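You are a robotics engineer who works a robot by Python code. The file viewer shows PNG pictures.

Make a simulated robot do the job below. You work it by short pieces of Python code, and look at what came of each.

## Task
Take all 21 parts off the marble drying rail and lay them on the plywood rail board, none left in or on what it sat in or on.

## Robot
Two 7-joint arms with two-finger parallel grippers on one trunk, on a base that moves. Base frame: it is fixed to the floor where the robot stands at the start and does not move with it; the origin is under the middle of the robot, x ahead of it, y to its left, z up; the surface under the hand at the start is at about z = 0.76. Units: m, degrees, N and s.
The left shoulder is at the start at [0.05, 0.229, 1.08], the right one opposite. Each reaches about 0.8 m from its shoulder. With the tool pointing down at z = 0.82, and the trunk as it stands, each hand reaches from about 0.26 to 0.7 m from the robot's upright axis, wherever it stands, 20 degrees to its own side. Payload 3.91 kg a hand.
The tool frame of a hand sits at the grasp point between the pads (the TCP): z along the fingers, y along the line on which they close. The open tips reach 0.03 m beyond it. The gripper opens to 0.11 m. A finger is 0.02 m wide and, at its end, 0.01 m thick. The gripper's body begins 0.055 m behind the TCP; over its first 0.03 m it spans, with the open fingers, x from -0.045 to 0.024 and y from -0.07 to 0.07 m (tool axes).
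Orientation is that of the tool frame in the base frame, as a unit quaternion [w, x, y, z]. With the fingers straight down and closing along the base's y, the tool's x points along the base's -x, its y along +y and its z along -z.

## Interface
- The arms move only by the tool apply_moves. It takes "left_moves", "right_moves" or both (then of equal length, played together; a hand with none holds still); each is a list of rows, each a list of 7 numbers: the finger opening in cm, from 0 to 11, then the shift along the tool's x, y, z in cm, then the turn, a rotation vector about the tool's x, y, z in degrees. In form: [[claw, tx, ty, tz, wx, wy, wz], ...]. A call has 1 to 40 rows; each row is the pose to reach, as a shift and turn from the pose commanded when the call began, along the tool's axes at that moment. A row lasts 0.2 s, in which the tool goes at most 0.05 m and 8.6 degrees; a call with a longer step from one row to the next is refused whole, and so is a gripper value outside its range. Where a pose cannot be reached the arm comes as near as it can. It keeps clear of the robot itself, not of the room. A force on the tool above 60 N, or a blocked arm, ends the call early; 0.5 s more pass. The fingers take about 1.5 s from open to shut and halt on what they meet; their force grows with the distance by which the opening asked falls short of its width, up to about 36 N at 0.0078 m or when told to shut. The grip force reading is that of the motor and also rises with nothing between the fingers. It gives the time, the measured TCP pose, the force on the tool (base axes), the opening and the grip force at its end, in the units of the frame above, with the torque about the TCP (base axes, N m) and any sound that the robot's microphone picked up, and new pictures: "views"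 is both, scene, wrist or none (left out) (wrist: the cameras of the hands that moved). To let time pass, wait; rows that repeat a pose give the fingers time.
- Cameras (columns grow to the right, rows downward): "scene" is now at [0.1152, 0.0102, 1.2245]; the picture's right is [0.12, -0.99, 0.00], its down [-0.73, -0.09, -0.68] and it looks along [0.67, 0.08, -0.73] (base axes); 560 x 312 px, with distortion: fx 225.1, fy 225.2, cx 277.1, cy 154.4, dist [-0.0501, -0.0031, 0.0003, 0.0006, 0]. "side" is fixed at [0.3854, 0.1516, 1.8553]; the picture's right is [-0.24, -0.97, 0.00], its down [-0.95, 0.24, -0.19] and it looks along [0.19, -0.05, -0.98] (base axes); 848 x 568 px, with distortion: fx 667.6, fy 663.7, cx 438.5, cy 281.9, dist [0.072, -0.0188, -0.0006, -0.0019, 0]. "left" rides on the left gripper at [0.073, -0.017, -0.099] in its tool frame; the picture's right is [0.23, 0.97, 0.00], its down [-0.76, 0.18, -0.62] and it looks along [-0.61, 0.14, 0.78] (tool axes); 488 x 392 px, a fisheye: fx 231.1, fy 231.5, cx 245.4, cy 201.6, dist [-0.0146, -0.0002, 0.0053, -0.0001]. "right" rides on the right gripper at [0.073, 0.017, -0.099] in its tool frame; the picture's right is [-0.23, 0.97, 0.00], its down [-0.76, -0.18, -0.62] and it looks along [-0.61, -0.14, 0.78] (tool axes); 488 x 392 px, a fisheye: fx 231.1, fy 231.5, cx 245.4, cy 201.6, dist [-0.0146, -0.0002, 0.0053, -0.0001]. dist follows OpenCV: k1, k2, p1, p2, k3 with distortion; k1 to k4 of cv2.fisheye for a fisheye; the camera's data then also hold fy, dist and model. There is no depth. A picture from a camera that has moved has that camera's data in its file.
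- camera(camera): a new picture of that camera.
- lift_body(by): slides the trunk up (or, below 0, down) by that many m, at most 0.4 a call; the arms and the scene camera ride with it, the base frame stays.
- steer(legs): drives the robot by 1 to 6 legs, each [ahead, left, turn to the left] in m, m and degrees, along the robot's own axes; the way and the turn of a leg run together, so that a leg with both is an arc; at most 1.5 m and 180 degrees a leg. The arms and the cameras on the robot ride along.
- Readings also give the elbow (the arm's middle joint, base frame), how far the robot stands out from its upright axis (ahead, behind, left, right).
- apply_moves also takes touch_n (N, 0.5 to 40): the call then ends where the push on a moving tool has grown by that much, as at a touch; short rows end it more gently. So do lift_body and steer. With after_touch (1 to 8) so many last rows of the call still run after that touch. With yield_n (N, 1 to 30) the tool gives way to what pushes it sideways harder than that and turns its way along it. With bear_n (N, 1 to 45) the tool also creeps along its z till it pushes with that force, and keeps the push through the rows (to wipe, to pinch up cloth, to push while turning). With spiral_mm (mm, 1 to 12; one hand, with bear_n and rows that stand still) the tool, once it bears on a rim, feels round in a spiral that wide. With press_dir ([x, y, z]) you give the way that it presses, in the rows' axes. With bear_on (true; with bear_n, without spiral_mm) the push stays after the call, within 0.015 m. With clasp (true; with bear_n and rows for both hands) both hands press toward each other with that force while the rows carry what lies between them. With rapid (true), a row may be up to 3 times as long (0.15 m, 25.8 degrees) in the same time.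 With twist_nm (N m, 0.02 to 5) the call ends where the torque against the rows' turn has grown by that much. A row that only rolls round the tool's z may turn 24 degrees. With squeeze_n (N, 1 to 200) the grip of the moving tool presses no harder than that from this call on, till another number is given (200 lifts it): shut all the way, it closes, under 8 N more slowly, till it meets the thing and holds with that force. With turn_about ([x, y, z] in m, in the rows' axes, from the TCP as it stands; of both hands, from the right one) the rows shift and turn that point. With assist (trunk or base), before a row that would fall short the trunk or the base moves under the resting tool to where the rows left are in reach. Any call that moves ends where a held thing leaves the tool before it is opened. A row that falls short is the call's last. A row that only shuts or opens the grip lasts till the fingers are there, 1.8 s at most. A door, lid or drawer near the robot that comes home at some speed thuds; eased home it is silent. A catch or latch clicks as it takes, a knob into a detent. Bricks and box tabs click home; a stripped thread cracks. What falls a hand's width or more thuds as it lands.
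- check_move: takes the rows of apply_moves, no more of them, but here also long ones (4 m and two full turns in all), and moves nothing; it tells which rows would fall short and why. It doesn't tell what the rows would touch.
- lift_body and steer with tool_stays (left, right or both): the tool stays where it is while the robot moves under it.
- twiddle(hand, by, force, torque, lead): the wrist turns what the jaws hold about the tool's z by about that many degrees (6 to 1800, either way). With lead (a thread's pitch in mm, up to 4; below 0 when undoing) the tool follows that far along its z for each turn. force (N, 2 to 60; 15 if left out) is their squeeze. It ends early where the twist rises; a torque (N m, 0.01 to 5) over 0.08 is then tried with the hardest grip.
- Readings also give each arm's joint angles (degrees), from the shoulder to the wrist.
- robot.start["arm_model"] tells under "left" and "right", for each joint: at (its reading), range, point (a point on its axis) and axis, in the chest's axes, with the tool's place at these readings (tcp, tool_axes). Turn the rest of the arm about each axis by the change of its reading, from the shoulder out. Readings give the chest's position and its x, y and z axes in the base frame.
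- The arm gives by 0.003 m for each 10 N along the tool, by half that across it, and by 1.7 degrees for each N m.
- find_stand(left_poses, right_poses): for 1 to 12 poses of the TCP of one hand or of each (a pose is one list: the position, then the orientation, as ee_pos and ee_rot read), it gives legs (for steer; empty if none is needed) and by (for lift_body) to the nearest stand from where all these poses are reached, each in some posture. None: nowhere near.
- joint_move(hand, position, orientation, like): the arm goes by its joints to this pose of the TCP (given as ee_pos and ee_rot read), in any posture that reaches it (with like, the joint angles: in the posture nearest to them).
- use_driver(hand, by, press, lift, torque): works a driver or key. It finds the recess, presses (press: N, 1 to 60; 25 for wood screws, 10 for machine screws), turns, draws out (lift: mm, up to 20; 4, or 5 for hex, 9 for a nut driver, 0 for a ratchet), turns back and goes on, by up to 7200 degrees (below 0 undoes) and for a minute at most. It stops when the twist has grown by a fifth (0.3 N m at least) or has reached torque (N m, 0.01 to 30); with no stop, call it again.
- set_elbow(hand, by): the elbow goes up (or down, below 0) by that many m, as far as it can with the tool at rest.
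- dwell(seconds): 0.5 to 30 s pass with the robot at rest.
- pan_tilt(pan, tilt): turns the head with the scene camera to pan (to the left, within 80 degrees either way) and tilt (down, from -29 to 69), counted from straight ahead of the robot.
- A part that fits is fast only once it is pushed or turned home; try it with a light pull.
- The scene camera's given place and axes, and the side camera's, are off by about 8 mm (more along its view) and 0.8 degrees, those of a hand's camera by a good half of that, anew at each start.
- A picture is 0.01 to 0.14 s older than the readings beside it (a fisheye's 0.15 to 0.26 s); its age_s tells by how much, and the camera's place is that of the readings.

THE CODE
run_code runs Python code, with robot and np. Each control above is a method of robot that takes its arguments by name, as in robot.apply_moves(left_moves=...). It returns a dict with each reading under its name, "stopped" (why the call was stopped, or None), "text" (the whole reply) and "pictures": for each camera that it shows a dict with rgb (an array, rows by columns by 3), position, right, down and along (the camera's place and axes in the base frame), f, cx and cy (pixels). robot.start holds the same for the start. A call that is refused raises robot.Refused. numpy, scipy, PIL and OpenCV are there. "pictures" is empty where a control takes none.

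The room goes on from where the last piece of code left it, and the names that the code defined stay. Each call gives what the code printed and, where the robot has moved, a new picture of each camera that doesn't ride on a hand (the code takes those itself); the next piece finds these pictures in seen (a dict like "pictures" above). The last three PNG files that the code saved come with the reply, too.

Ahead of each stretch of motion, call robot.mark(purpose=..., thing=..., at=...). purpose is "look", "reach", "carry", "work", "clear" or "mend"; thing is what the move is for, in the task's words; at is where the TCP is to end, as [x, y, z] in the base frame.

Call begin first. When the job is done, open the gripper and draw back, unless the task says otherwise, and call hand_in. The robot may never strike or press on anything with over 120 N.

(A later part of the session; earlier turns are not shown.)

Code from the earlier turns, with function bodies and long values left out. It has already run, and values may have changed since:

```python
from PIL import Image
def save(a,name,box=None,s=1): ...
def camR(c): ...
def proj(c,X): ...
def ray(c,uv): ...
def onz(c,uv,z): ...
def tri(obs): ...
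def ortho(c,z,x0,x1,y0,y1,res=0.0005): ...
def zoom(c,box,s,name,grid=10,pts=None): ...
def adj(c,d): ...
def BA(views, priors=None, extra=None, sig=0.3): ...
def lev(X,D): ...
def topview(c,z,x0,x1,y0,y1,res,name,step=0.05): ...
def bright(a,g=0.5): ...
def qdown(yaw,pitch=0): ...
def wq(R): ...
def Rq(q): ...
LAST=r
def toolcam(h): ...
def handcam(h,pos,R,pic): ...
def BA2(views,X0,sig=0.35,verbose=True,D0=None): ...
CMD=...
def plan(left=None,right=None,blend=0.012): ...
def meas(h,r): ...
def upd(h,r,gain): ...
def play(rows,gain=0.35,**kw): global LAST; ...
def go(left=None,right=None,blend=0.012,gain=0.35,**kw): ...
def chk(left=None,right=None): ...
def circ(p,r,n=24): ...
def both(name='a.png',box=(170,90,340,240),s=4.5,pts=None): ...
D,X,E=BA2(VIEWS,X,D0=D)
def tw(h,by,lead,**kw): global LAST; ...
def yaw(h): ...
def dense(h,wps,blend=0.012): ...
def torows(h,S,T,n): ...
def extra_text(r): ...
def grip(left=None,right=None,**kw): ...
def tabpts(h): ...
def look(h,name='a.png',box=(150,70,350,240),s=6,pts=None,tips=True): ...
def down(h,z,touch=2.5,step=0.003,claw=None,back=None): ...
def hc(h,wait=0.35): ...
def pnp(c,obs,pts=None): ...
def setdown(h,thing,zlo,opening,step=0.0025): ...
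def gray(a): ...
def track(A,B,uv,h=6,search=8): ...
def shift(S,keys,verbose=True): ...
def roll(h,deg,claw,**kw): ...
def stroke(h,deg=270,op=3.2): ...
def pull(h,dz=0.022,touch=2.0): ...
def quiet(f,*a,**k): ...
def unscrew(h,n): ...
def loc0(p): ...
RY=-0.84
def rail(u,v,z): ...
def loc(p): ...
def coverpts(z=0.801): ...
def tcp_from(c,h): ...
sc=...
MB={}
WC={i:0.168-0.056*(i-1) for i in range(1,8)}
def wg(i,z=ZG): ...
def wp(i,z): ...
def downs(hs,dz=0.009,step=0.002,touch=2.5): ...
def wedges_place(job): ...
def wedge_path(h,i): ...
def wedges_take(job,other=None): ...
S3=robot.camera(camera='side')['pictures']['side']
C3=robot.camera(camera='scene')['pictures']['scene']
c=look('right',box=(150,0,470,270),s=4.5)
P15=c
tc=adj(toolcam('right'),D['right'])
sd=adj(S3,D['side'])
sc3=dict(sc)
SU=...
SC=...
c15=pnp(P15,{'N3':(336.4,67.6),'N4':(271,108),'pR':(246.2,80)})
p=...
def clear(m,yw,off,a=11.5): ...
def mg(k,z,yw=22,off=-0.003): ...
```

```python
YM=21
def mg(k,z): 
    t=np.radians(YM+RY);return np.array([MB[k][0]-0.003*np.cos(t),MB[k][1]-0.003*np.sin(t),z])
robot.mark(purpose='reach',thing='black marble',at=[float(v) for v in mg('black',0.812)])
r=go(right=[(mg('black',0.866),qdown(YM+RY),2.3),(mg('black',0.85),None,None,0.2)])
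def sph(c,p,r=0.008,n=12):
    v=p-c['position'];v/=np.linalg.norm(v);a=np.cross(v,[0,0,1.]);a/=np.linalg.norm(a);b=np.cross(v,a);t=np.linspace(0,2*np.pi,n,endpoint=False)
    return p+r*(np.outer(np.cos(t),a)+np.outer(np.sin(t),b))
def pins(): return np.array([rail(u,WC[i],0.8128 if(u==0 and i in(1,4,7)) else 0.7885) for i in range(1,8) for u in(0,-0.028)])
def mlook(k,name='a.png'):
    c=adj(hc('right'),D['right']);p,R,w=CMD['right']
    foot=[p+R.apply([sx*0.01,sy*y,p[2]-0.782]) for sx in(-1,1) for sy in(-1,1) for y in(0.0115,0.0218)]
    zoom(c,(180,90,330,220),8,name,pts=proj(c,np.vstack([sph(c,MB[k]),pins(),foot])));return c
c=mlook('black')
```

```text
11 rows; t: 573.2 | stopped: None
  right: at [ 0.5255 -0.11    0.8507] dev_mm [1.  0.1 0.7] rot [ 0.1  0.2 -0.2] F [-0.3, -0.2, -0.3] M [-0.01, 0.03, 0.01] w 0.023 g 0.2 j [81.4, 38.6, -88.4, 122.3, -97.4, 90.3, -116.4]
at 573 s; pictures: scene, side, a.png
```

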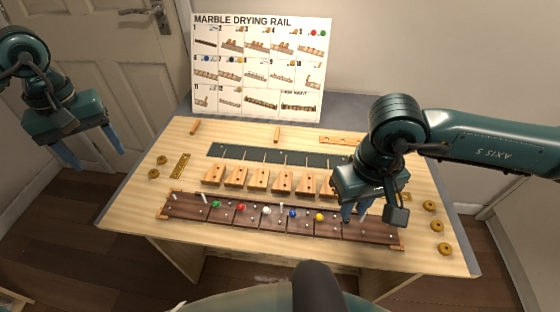

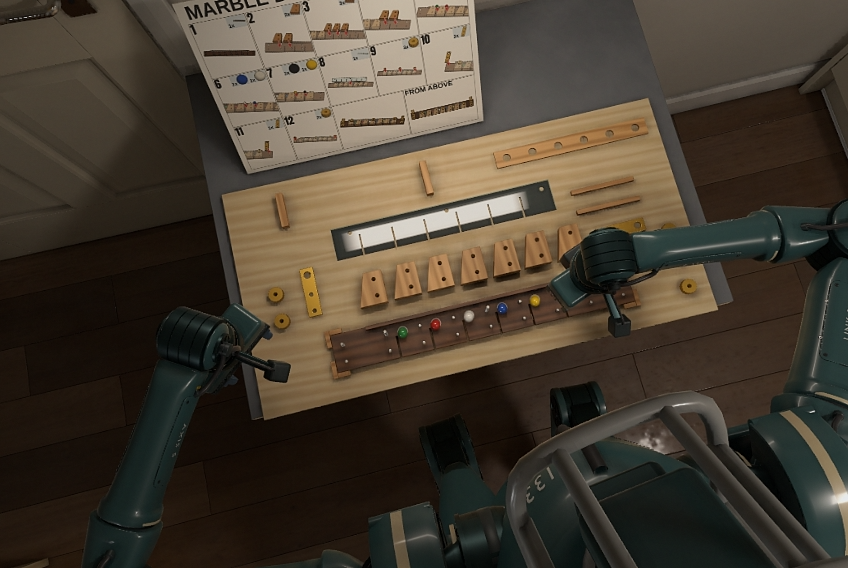

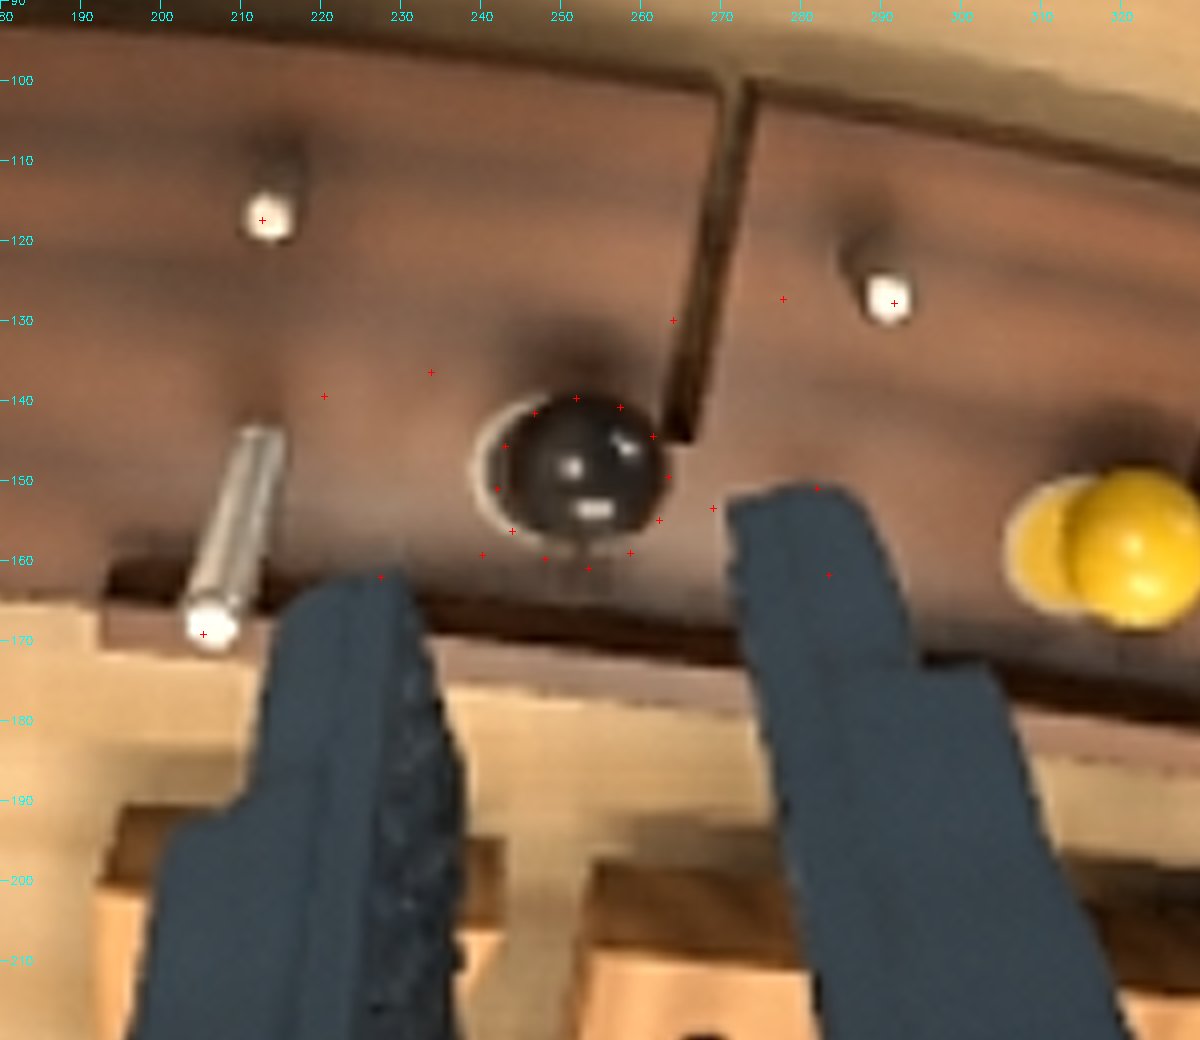

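```python
r=go(right=[(mg('black',0.8118),None,None,0.12)],touch_n=3);assert not r['stopped']
r=grip(right=0,squeeze_n=10)
c=mlook('black')
```

```text
8 rows; t: 575.2 | stopped: None
  right: at [ 0.5254 -0.1102  0.8107] dev_mm [ 0.9 -0.2 -1.1] rot [ 0.1  0.2 -0.2] F [1.0, -0.3, -0.4] M [-0.04, -0.03, 0.02] w 0.023 g 0.0 j [78.0, 38.3, -92.5, 120.7, -102.9, 86.2, -116.8]
1 rows; t: 576.2 | stopped: None
  right: at [ 0.5254 -0.1101  0.8107] dev_mm [ 0.6  0.  -0.7] rot [ 0.1  0.1 -0.1] F [-0.1, -0.3, -0.3] M [-0.01, 0.01, 0.03] w 0.015 g 9.2 j [78.0, 38.3, -92.5, 120.7, -102.9, 86.2, -116.8]
at 576 s; pictures: scene, side, a.png
```

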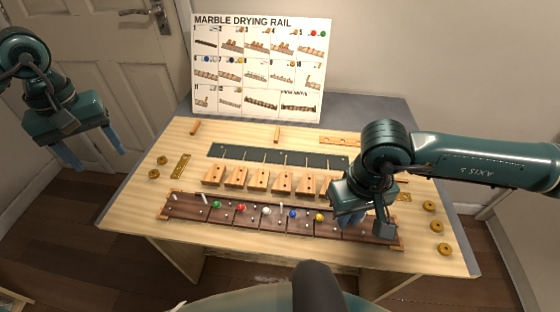

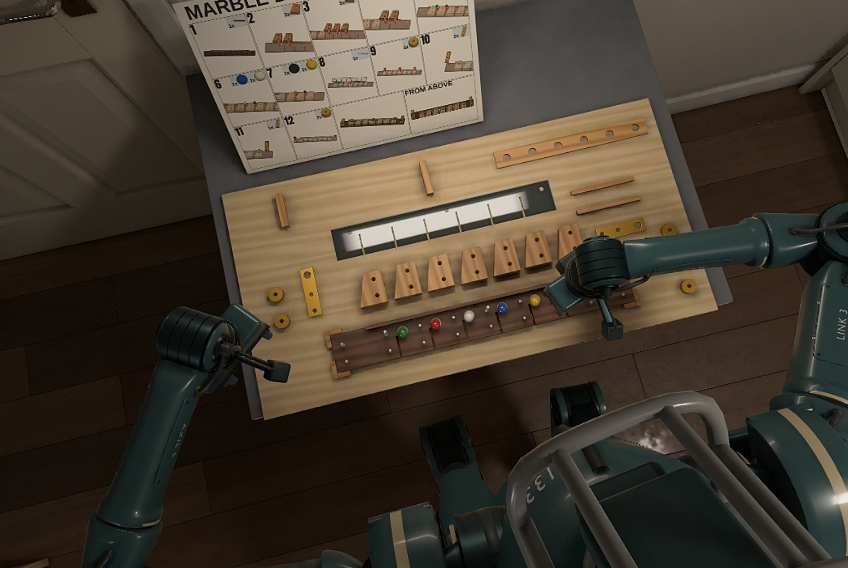

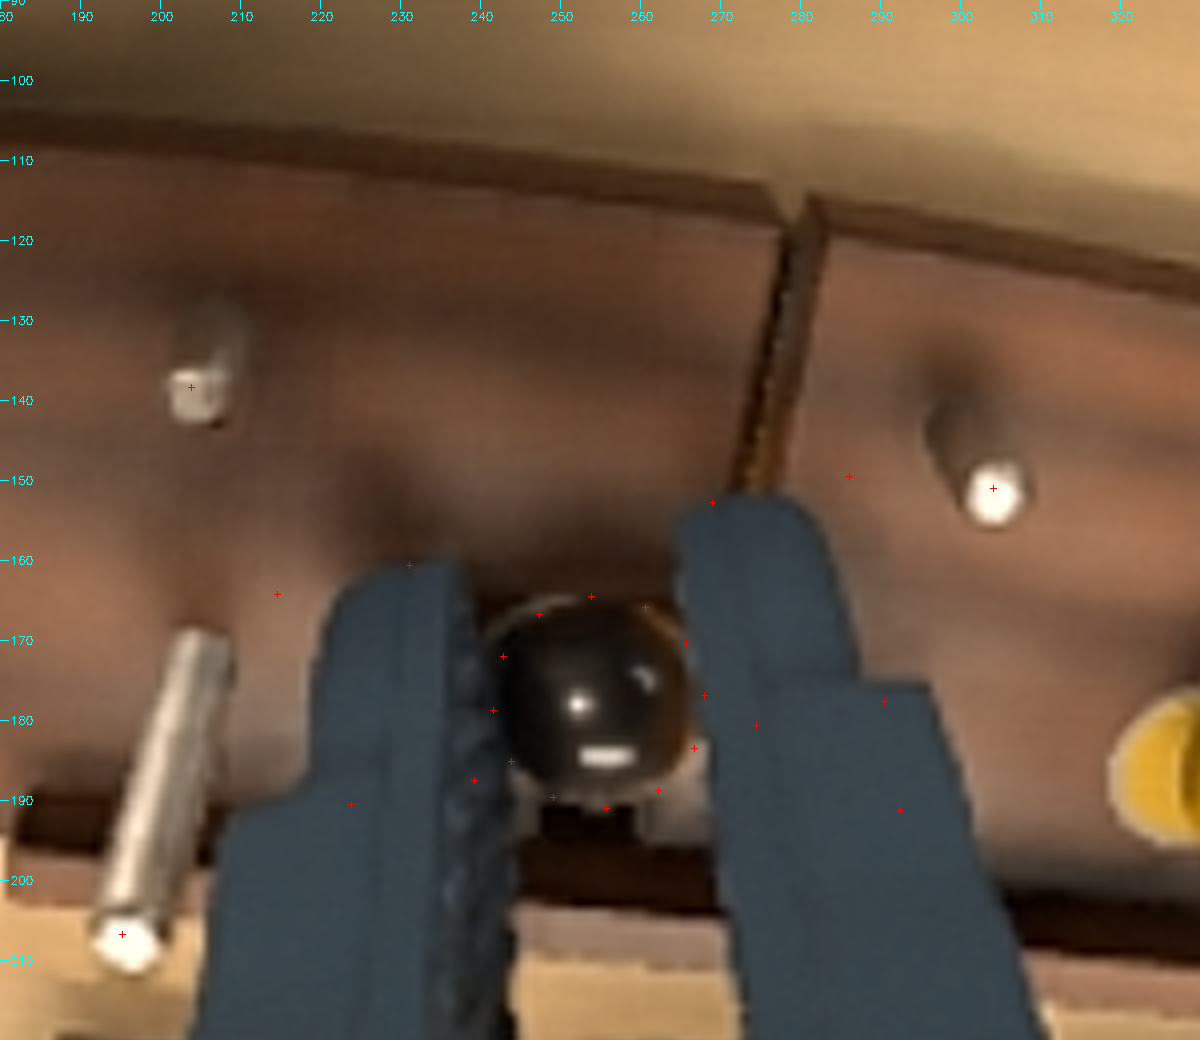

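```python
def mp(j,z,yw):
    t=np.radians(yw);m=X['M%d'%j];return np.array([m[0]-0.0028*np.cos(t),m[1]-0.0028*np.sin(t),z])
def mcarry(k,j,yw):
    robot.mark(purpose='carry',thing=k+' marble',at=[float(v) for v in mp(j,0.803,yw)])
    p=CMD['right'][0].copy();q=mp(j,0.845,yw)
    w=[([p[0],p[1],0.862],None,None,0.5),(q,qdown(yw),None),(mp(j,0.822,yw),None,None,0.45),(mp(j,0.816,yw),None,None,0.08)]
    t=quiet(chk,right=w)['text'];assert 'every row' in t,t
    r=go(right=w);assert not r['stopped'] and r['right_gripper_width']>0.012
    c=adj(hc('right'),D['right'])
    zoom(c,(150,110,360,230),6.5,'a.png',pts=proj(c,np.vstack([circ(X['M%d'%i],0.007,12) for i in range(1,7)])));return c
c=mcarry('black',6,-12)
```

```text
15 rows; t: 579.5 | stopped: None
  right: at [ 0.7784 -0.3075  0.8169] dev_mm [-0.3 -0.3  0.9] rot [ 0.1  0.1 -0. ] F [0.3, -0.3, -1.5] M [0.01, 0.0, 0.02] w 0.015 g 9.1 j [80.6, 32.9, -85.5, 50.5, -95.5, 84.6, -150.3]
at 580 s; pictures: scene, side, a.png
```

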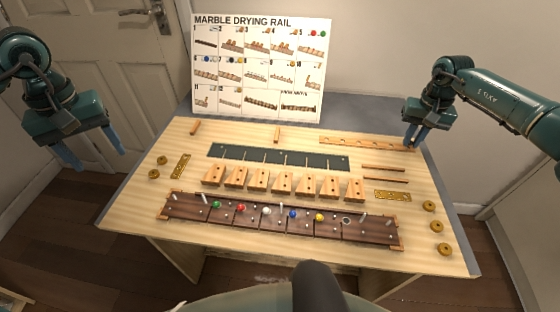

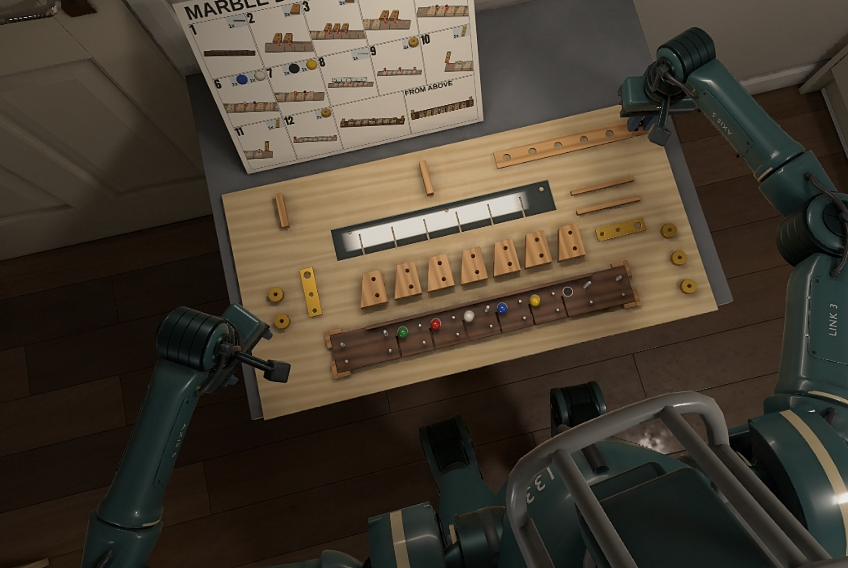

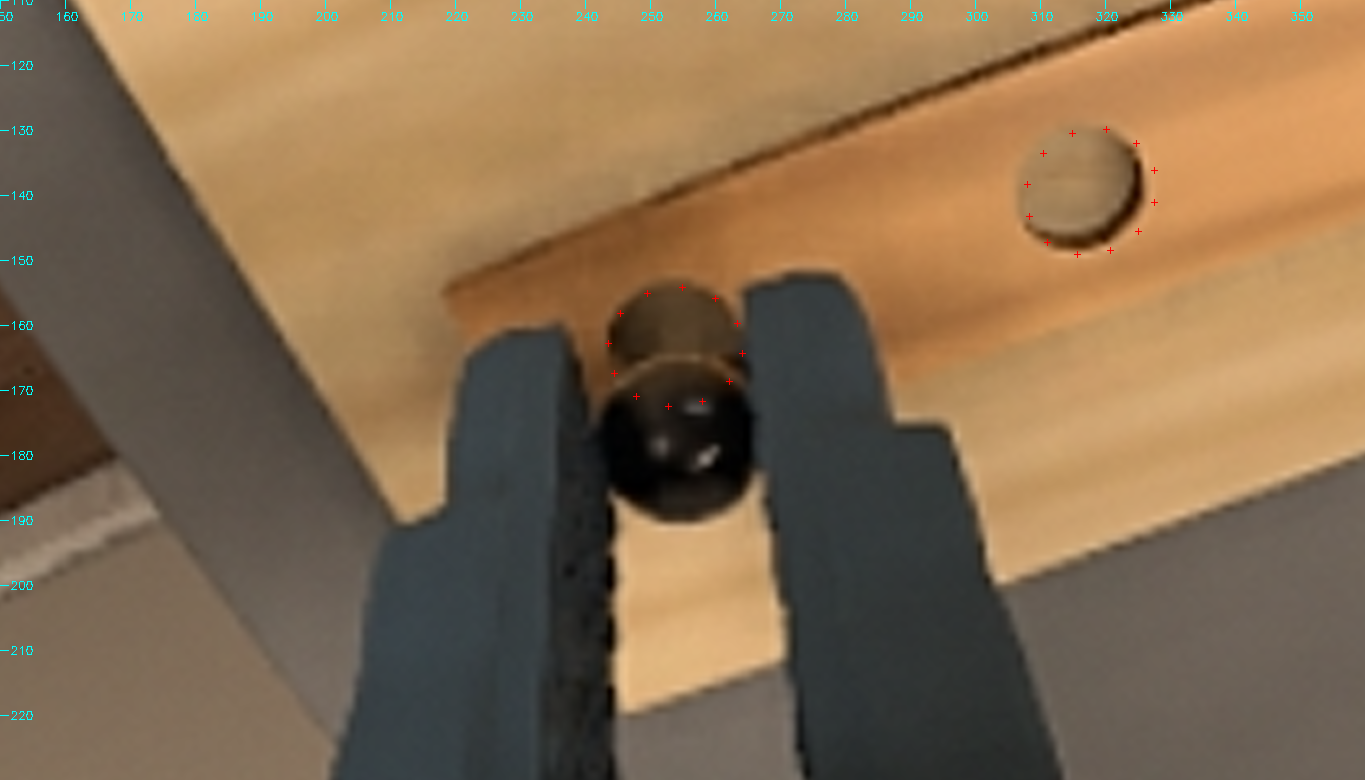

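```python
def mdrop(k):
    r=down('right',0.797,step=0.002,touch=2.5);assert r['stopped'] and 'force' in r['stopped'] and CMD['right'][0][2]<0.8065
    robot.mark(purpose='clear',thing=k+' marble',at=[float(v) for v in CMD['right'][0]+[0,0,0.03]])
    return grip(right=2.3)
def mhover(k):
    robot.mark(purpose='reach',thing=k+' marble',at=[float(v) for v in mg(k,0.812)])
    p=CMD['right'][0].copy()
    r=go(right=[(p+[0,0,0.042],None,None,0.5),(mg(k,0.866),qdown(YM+RY),None),(mg(k,0.85),None,None,0.2)]);assert not r['stopped']
    return mlook(k,'b.png')
mdrop('black')
zoom(hc('right'),(190,120,320,220),7,'a.png')
c=mhover('yellow')
zoom(robot.camera(camera='side')['pictures']['side'],(480,100,670,190),7,'c.png')
```

```text
10 rows; t: 581.9 | stopped in row 10 (right hand): the force on the tool changed by as much as was asked; the commanded pose now lies on the row's line, as far along as the tool got | stopped: stopped in row 10 (right hand): the force on the tool changed by as much as was asked; the commanded pose now lies on the row's line, as far along as the tool got
  right: at [ 0.7781 -0.307   0.8032] dev_mm [-0.5  0.3  6.2] rot [ 0.1  0.1 -0. ] F [-0.5, 0.1, -0.7] M [0.0, 0.0, 0.02] w 0.015 g 9.2 j [79.4, 32.3, -85.7, 49.6, -95.8, 83.2, -150.6]
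1 rows; t: 582.5 | stopped: None
  right: at [ 0.7781 -0.307   0.8032] dev_mm [-0. -0.  0.] rot [ 0.  0. -0.] F [-0.2, -0.4, -0.5] M [0.03, 0.02, 0.0] w 0.0229 g 0.0 j [79.4, 32.3, -85.7, 49.6, -95.8, 83.2, -150.6]
14 rows; t: 585.8 | stopped: None
  right: at [ 0.5245 -0.0541  0.8495] dev_mm [-0.7  0.1 -0.5] rot [-0.3 -0.2  0.2] F [0.2, -0.8, -0.9] M [-0.03, -0.02, 0.02] w 0.0229 g 0.1 j [80.3, 27.4, -87.9, 117.0, -98.9, 92.0, -110.8]
at 586 s; pictures: scene, side, a.png, b.png, c.png
```

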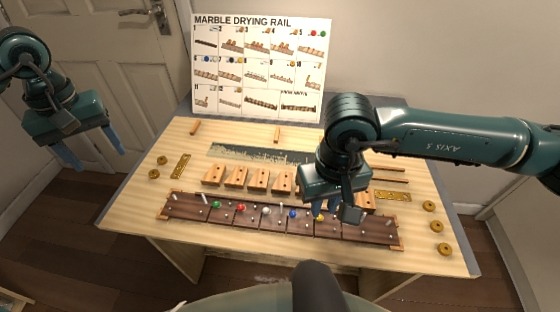

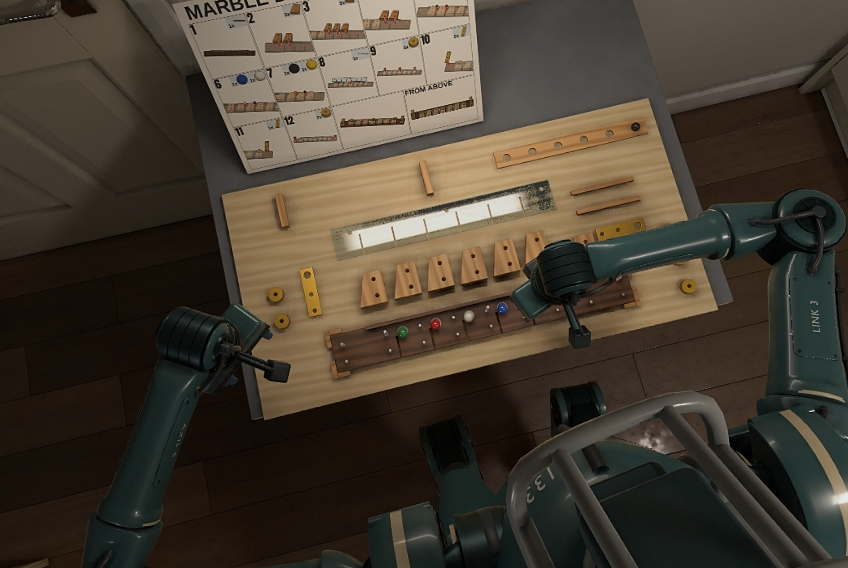

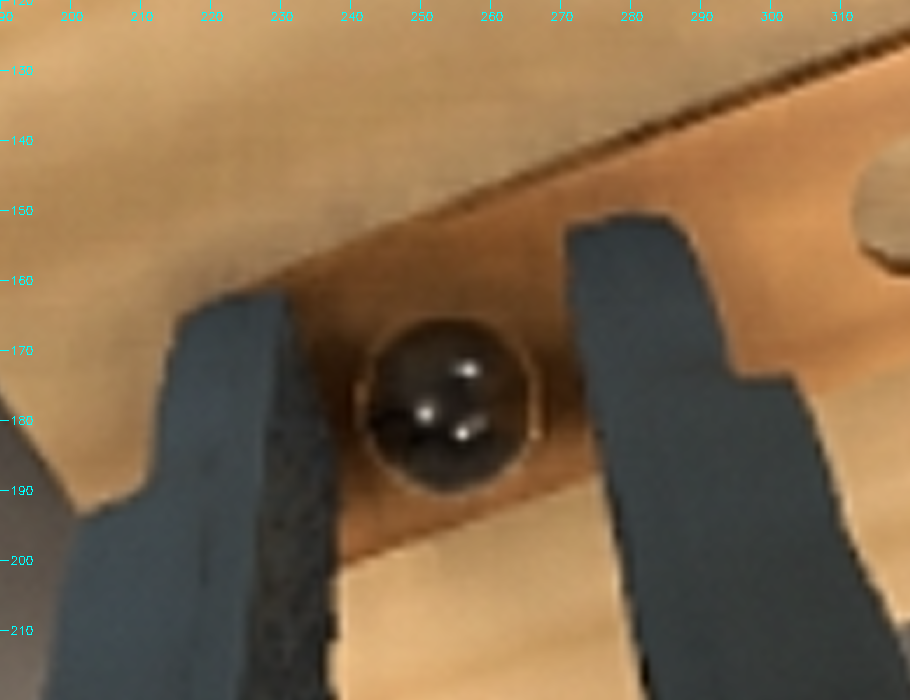

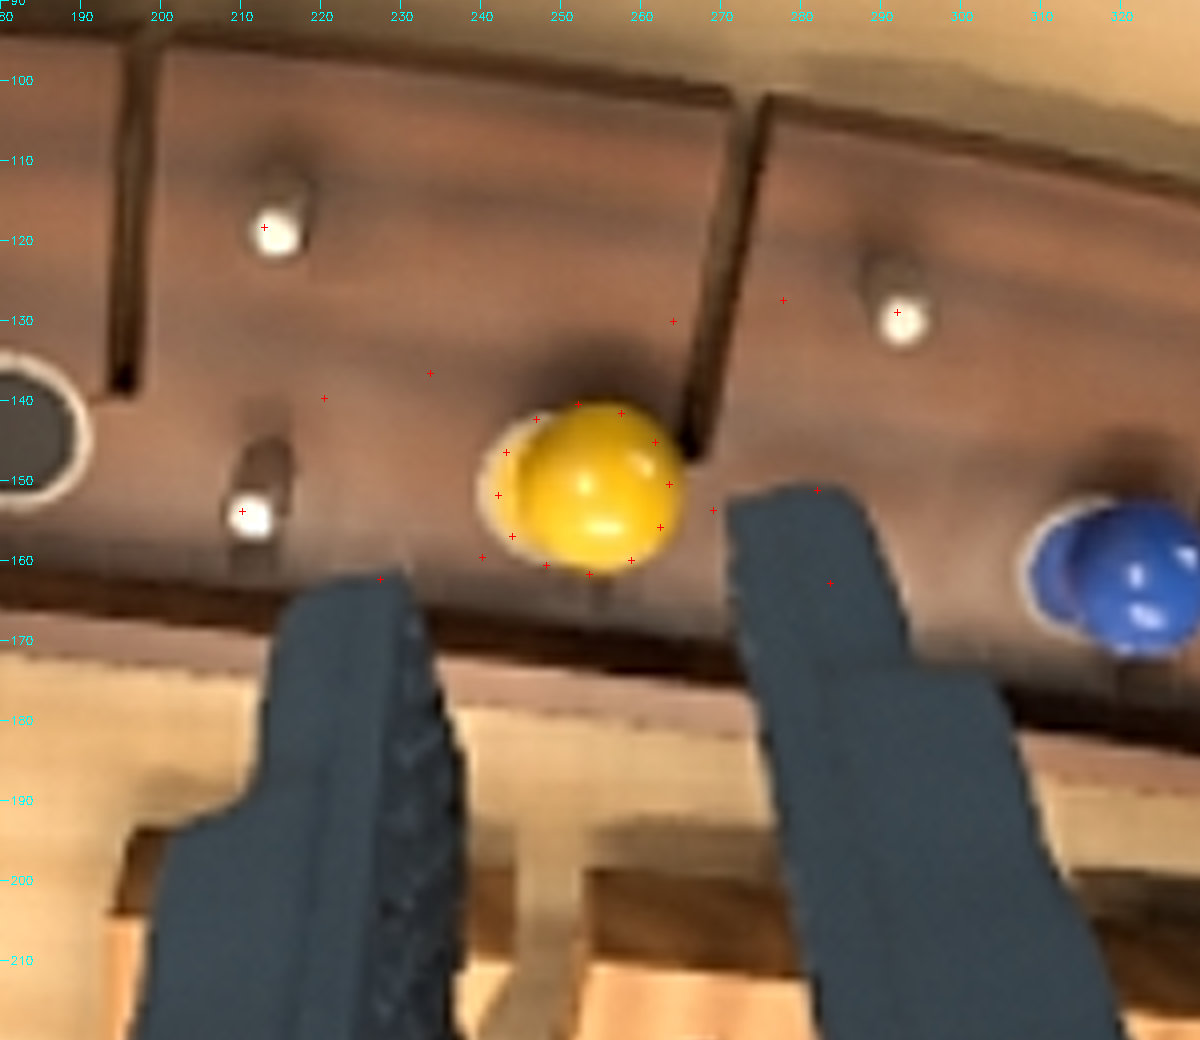

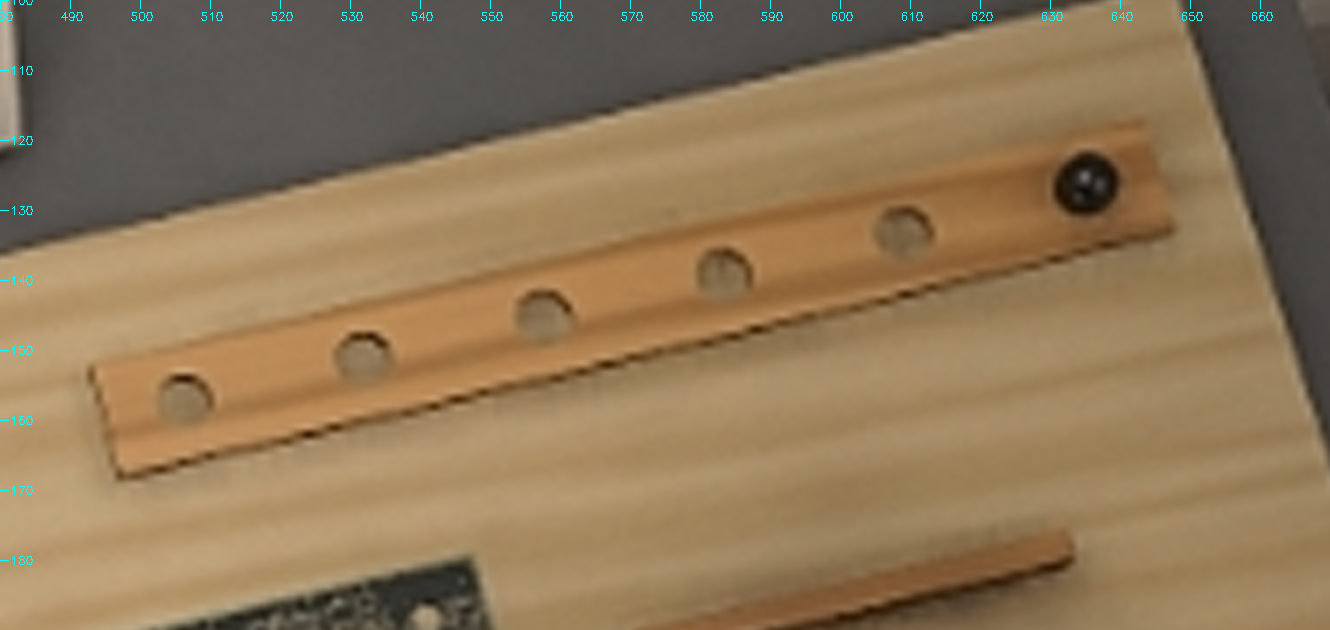

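```python
def mtake(k,dy=0.0):
    q=mg(k,0.8118)+CMD['right'][1].apply([0,dy,0]);p=CMD['right'][0]
    r=go(right=[([q[0],q[1],0.835],None,None,0.12),(q,None,None,0.12)],touch_n=3);assert not r['stopped']
    r=grip(right=0,squeeze_n=10);assert 0.0135<r['right_gripper_width']<0.017
    return mlook(k,'b.png')
mtake('yellow',0.001)
c=mcarry('yellow',5,-8)
```

```text
8 rows; t: 587.7 | stopped: None
  right: at [ 0.5251 -0.0538  0.81  ] dev_mm [ 0.3 -0.5 -1.8] rot [-0.2 -0.1  0.1] F [0.4, -0.5, -0.2] M [0.05, 0.01, -0.01] w 0.0229 g 0.0 j [76.6, 27.1, -91.3, 115.4, -104.1, 88.7, -111.5]
1 rows; t: 588.9 | stopped: None
  right: at [ 0.5252 -0.0537  0.8099] dev_mm [ 0.3 -0.3 -1.3] rot [-0.1 -0.1  0. ] F [-0.5, 0.6, -0.3] M [0.01, 0.01, -0.02] w 0.0149 g 9.8 j [76.6, 27.1, -91.4, 115.4, -104.1, 88.7, -111.5]
15 rows; t: 592.2 | stopped: None
  right: at [ 0.7787 -0.2609  0.8163] dev_mm [-0.9  0.6  0.3] rot [ 0.  -0.1  0.1] F [0.0, -0.1, -0.5] M [0.03, 0.0, -0.04] w 0.0149 g 9.5 j [80.0, 29.3, -84.5, 52.9, -97.3, 85.1, -148.6]
at 592 s; pictures: scene, side, b.png, a.png
```

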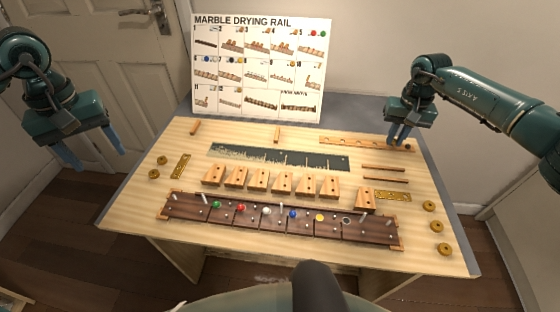

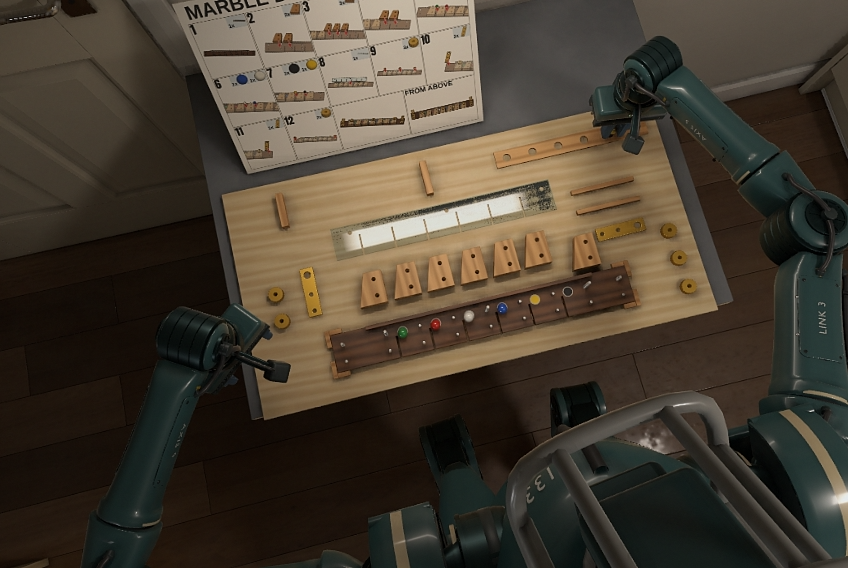

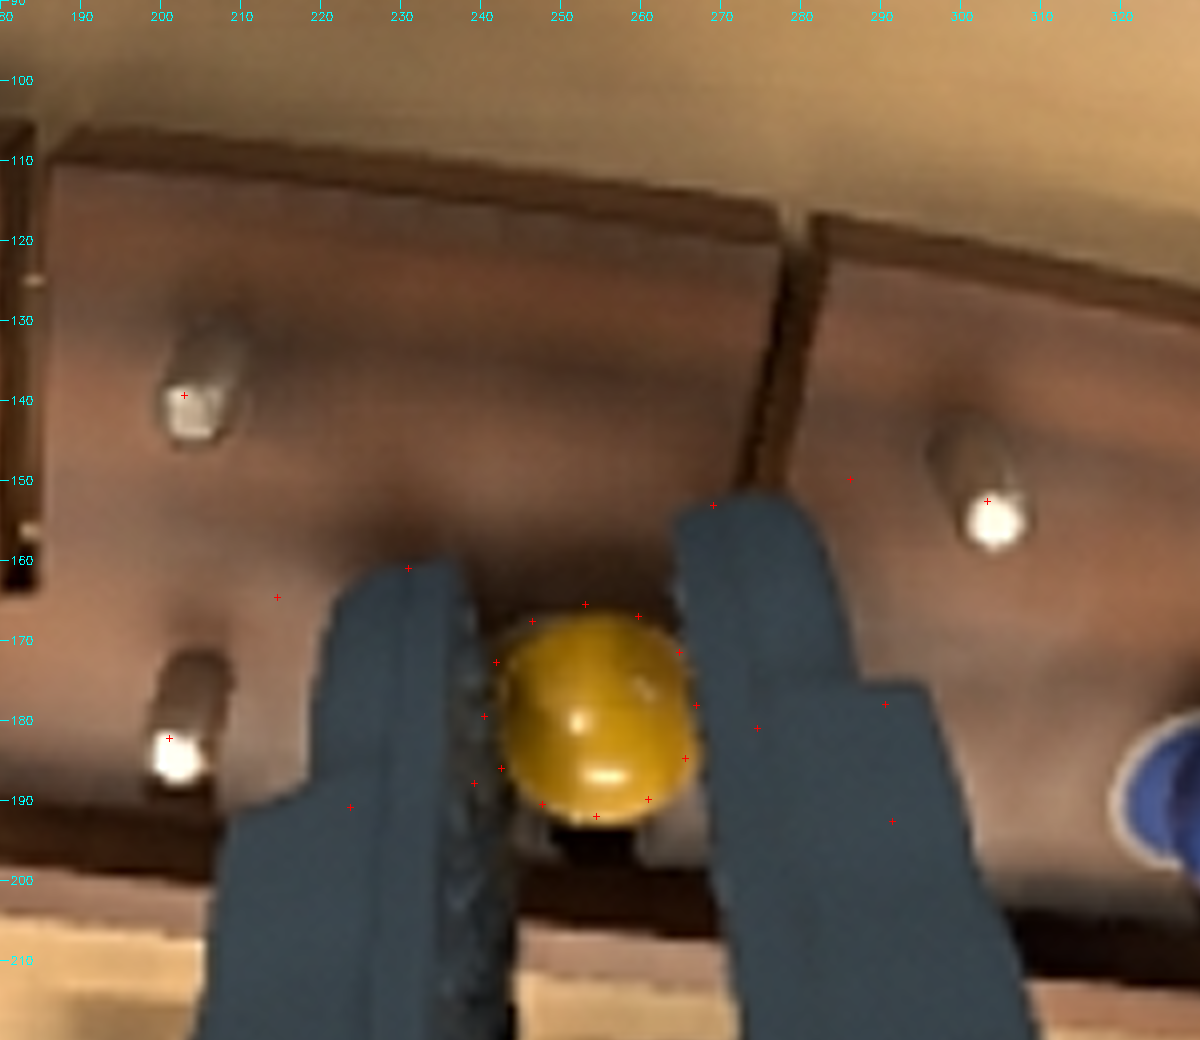

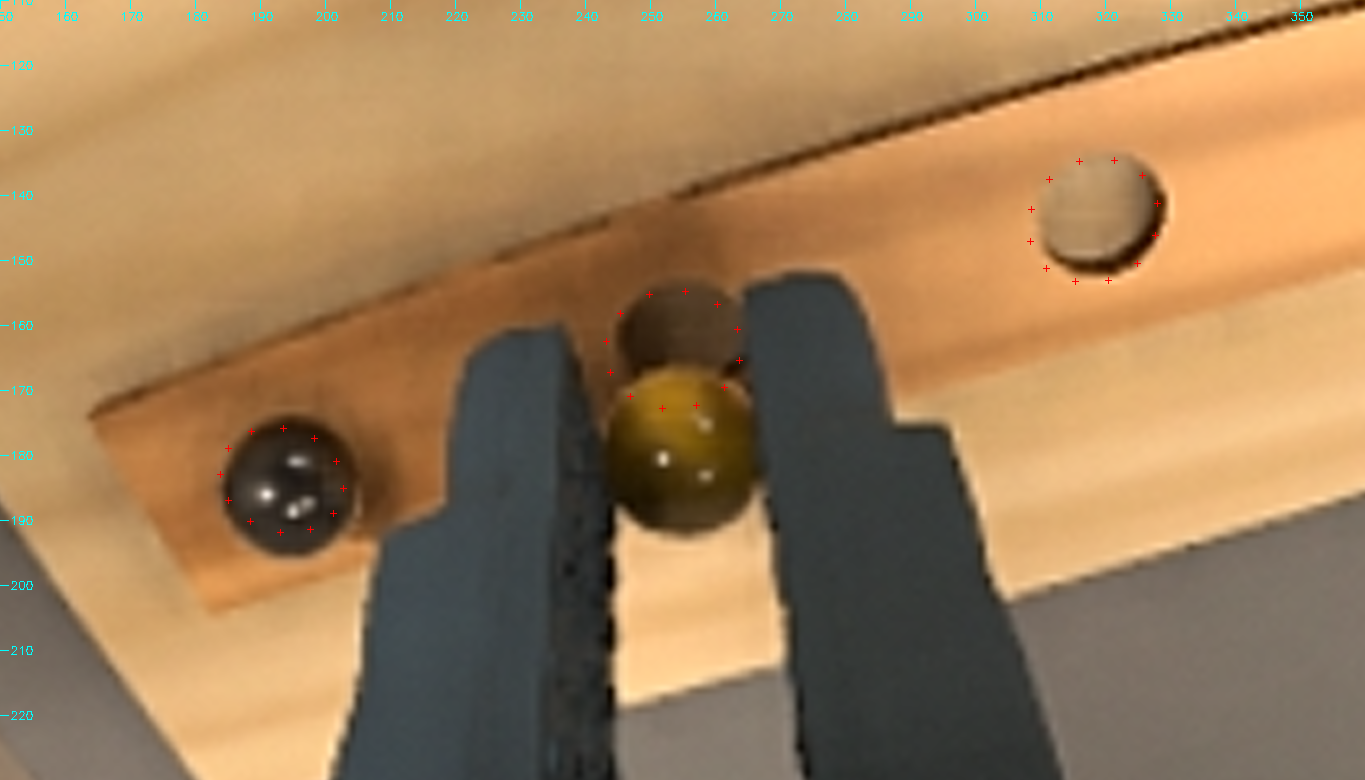

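```python
S4=robot.camera(camera='side')['pictures']['side'];C4=robot.camera(camera='scene')['pictures']['scene']
Image.fromarray(np.vstack([zoom(S3,(490,195,690,310),7,None),zoom(S4,(490,195,690,310),7,None)])).save('a.png')
d=np.abs(gray(S4['rgb'])-gray(S3['rgb']));d=np.clip(d*3,0,255).astype(np.uint8)
zoom(np.dstack([d]*3),(210,90,730,430),2.8,'b.png',grid=50)
zoom(C4,(310,140,450,250),9,'c.png')
th,T=shift(S4,['M1','M2','M3','M4','rLn','rLf','rMn','rMf','cFL','sNl','sFl'],False)
print(LAST['text'])
```

```text
n 11 turn -0.15610905734319405 shift [0.455 4.419] res 0.6048679791855749
t: 592.2
left_ee_pos: [0.5412, 0.3903, 0.9185]
left_ee_rot: [0.002, -0.341, 0.94, -0.001]
left_contact_force: [-0.1, 0.3, 0.5]
left_moment: [0.0, 0.0, 0.02]
left_gripper_width: 0.068
left_grip_force: 0.0
left_joint angles: [77.4, 82.6, -70.8, 115.3, -88.5, 96.5, -107.6]
left_elbow: [0.2763, 0.5343, 1.0722]
right_ee_pos: [0.7787, -0.2613, 0.8164]
right_ee_rot: [0.001, 0.069, 0.998, 0.001]
right_contact_force: [0.0, -0.1, -0.5]
right_moment: [0.03, 0.0, -0.04]
right_gripper_width: 0.0149
right_grip_force: 9.5
right_joint angles: [80.0, 29.3, -84.5, 52.9, -97.3, 85.1, -148.6]
right_elbow: [0.4971, -0.3651, 1.034]
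right joints allow a turn about the tool's z of: [320.0, -20.0]
trunk travel left (down, up): [-0.3, 0.203]
robot x, y, heading: [0.1718, 0.0012, 0.1]
stands out: [0.655, 0.295, 0.597, 0.425]
chest position: [0.171, 0.0005, 1.0809]
chest axes: [[1.0, 0.0013, 0.0], [-0.0013, 1.0, 0.0], [0.0, 0.0, 1.0]]
head pan, tilt: [6.7, 47.3]
at 592 s; pictures: a.png, b.png, c.png
```

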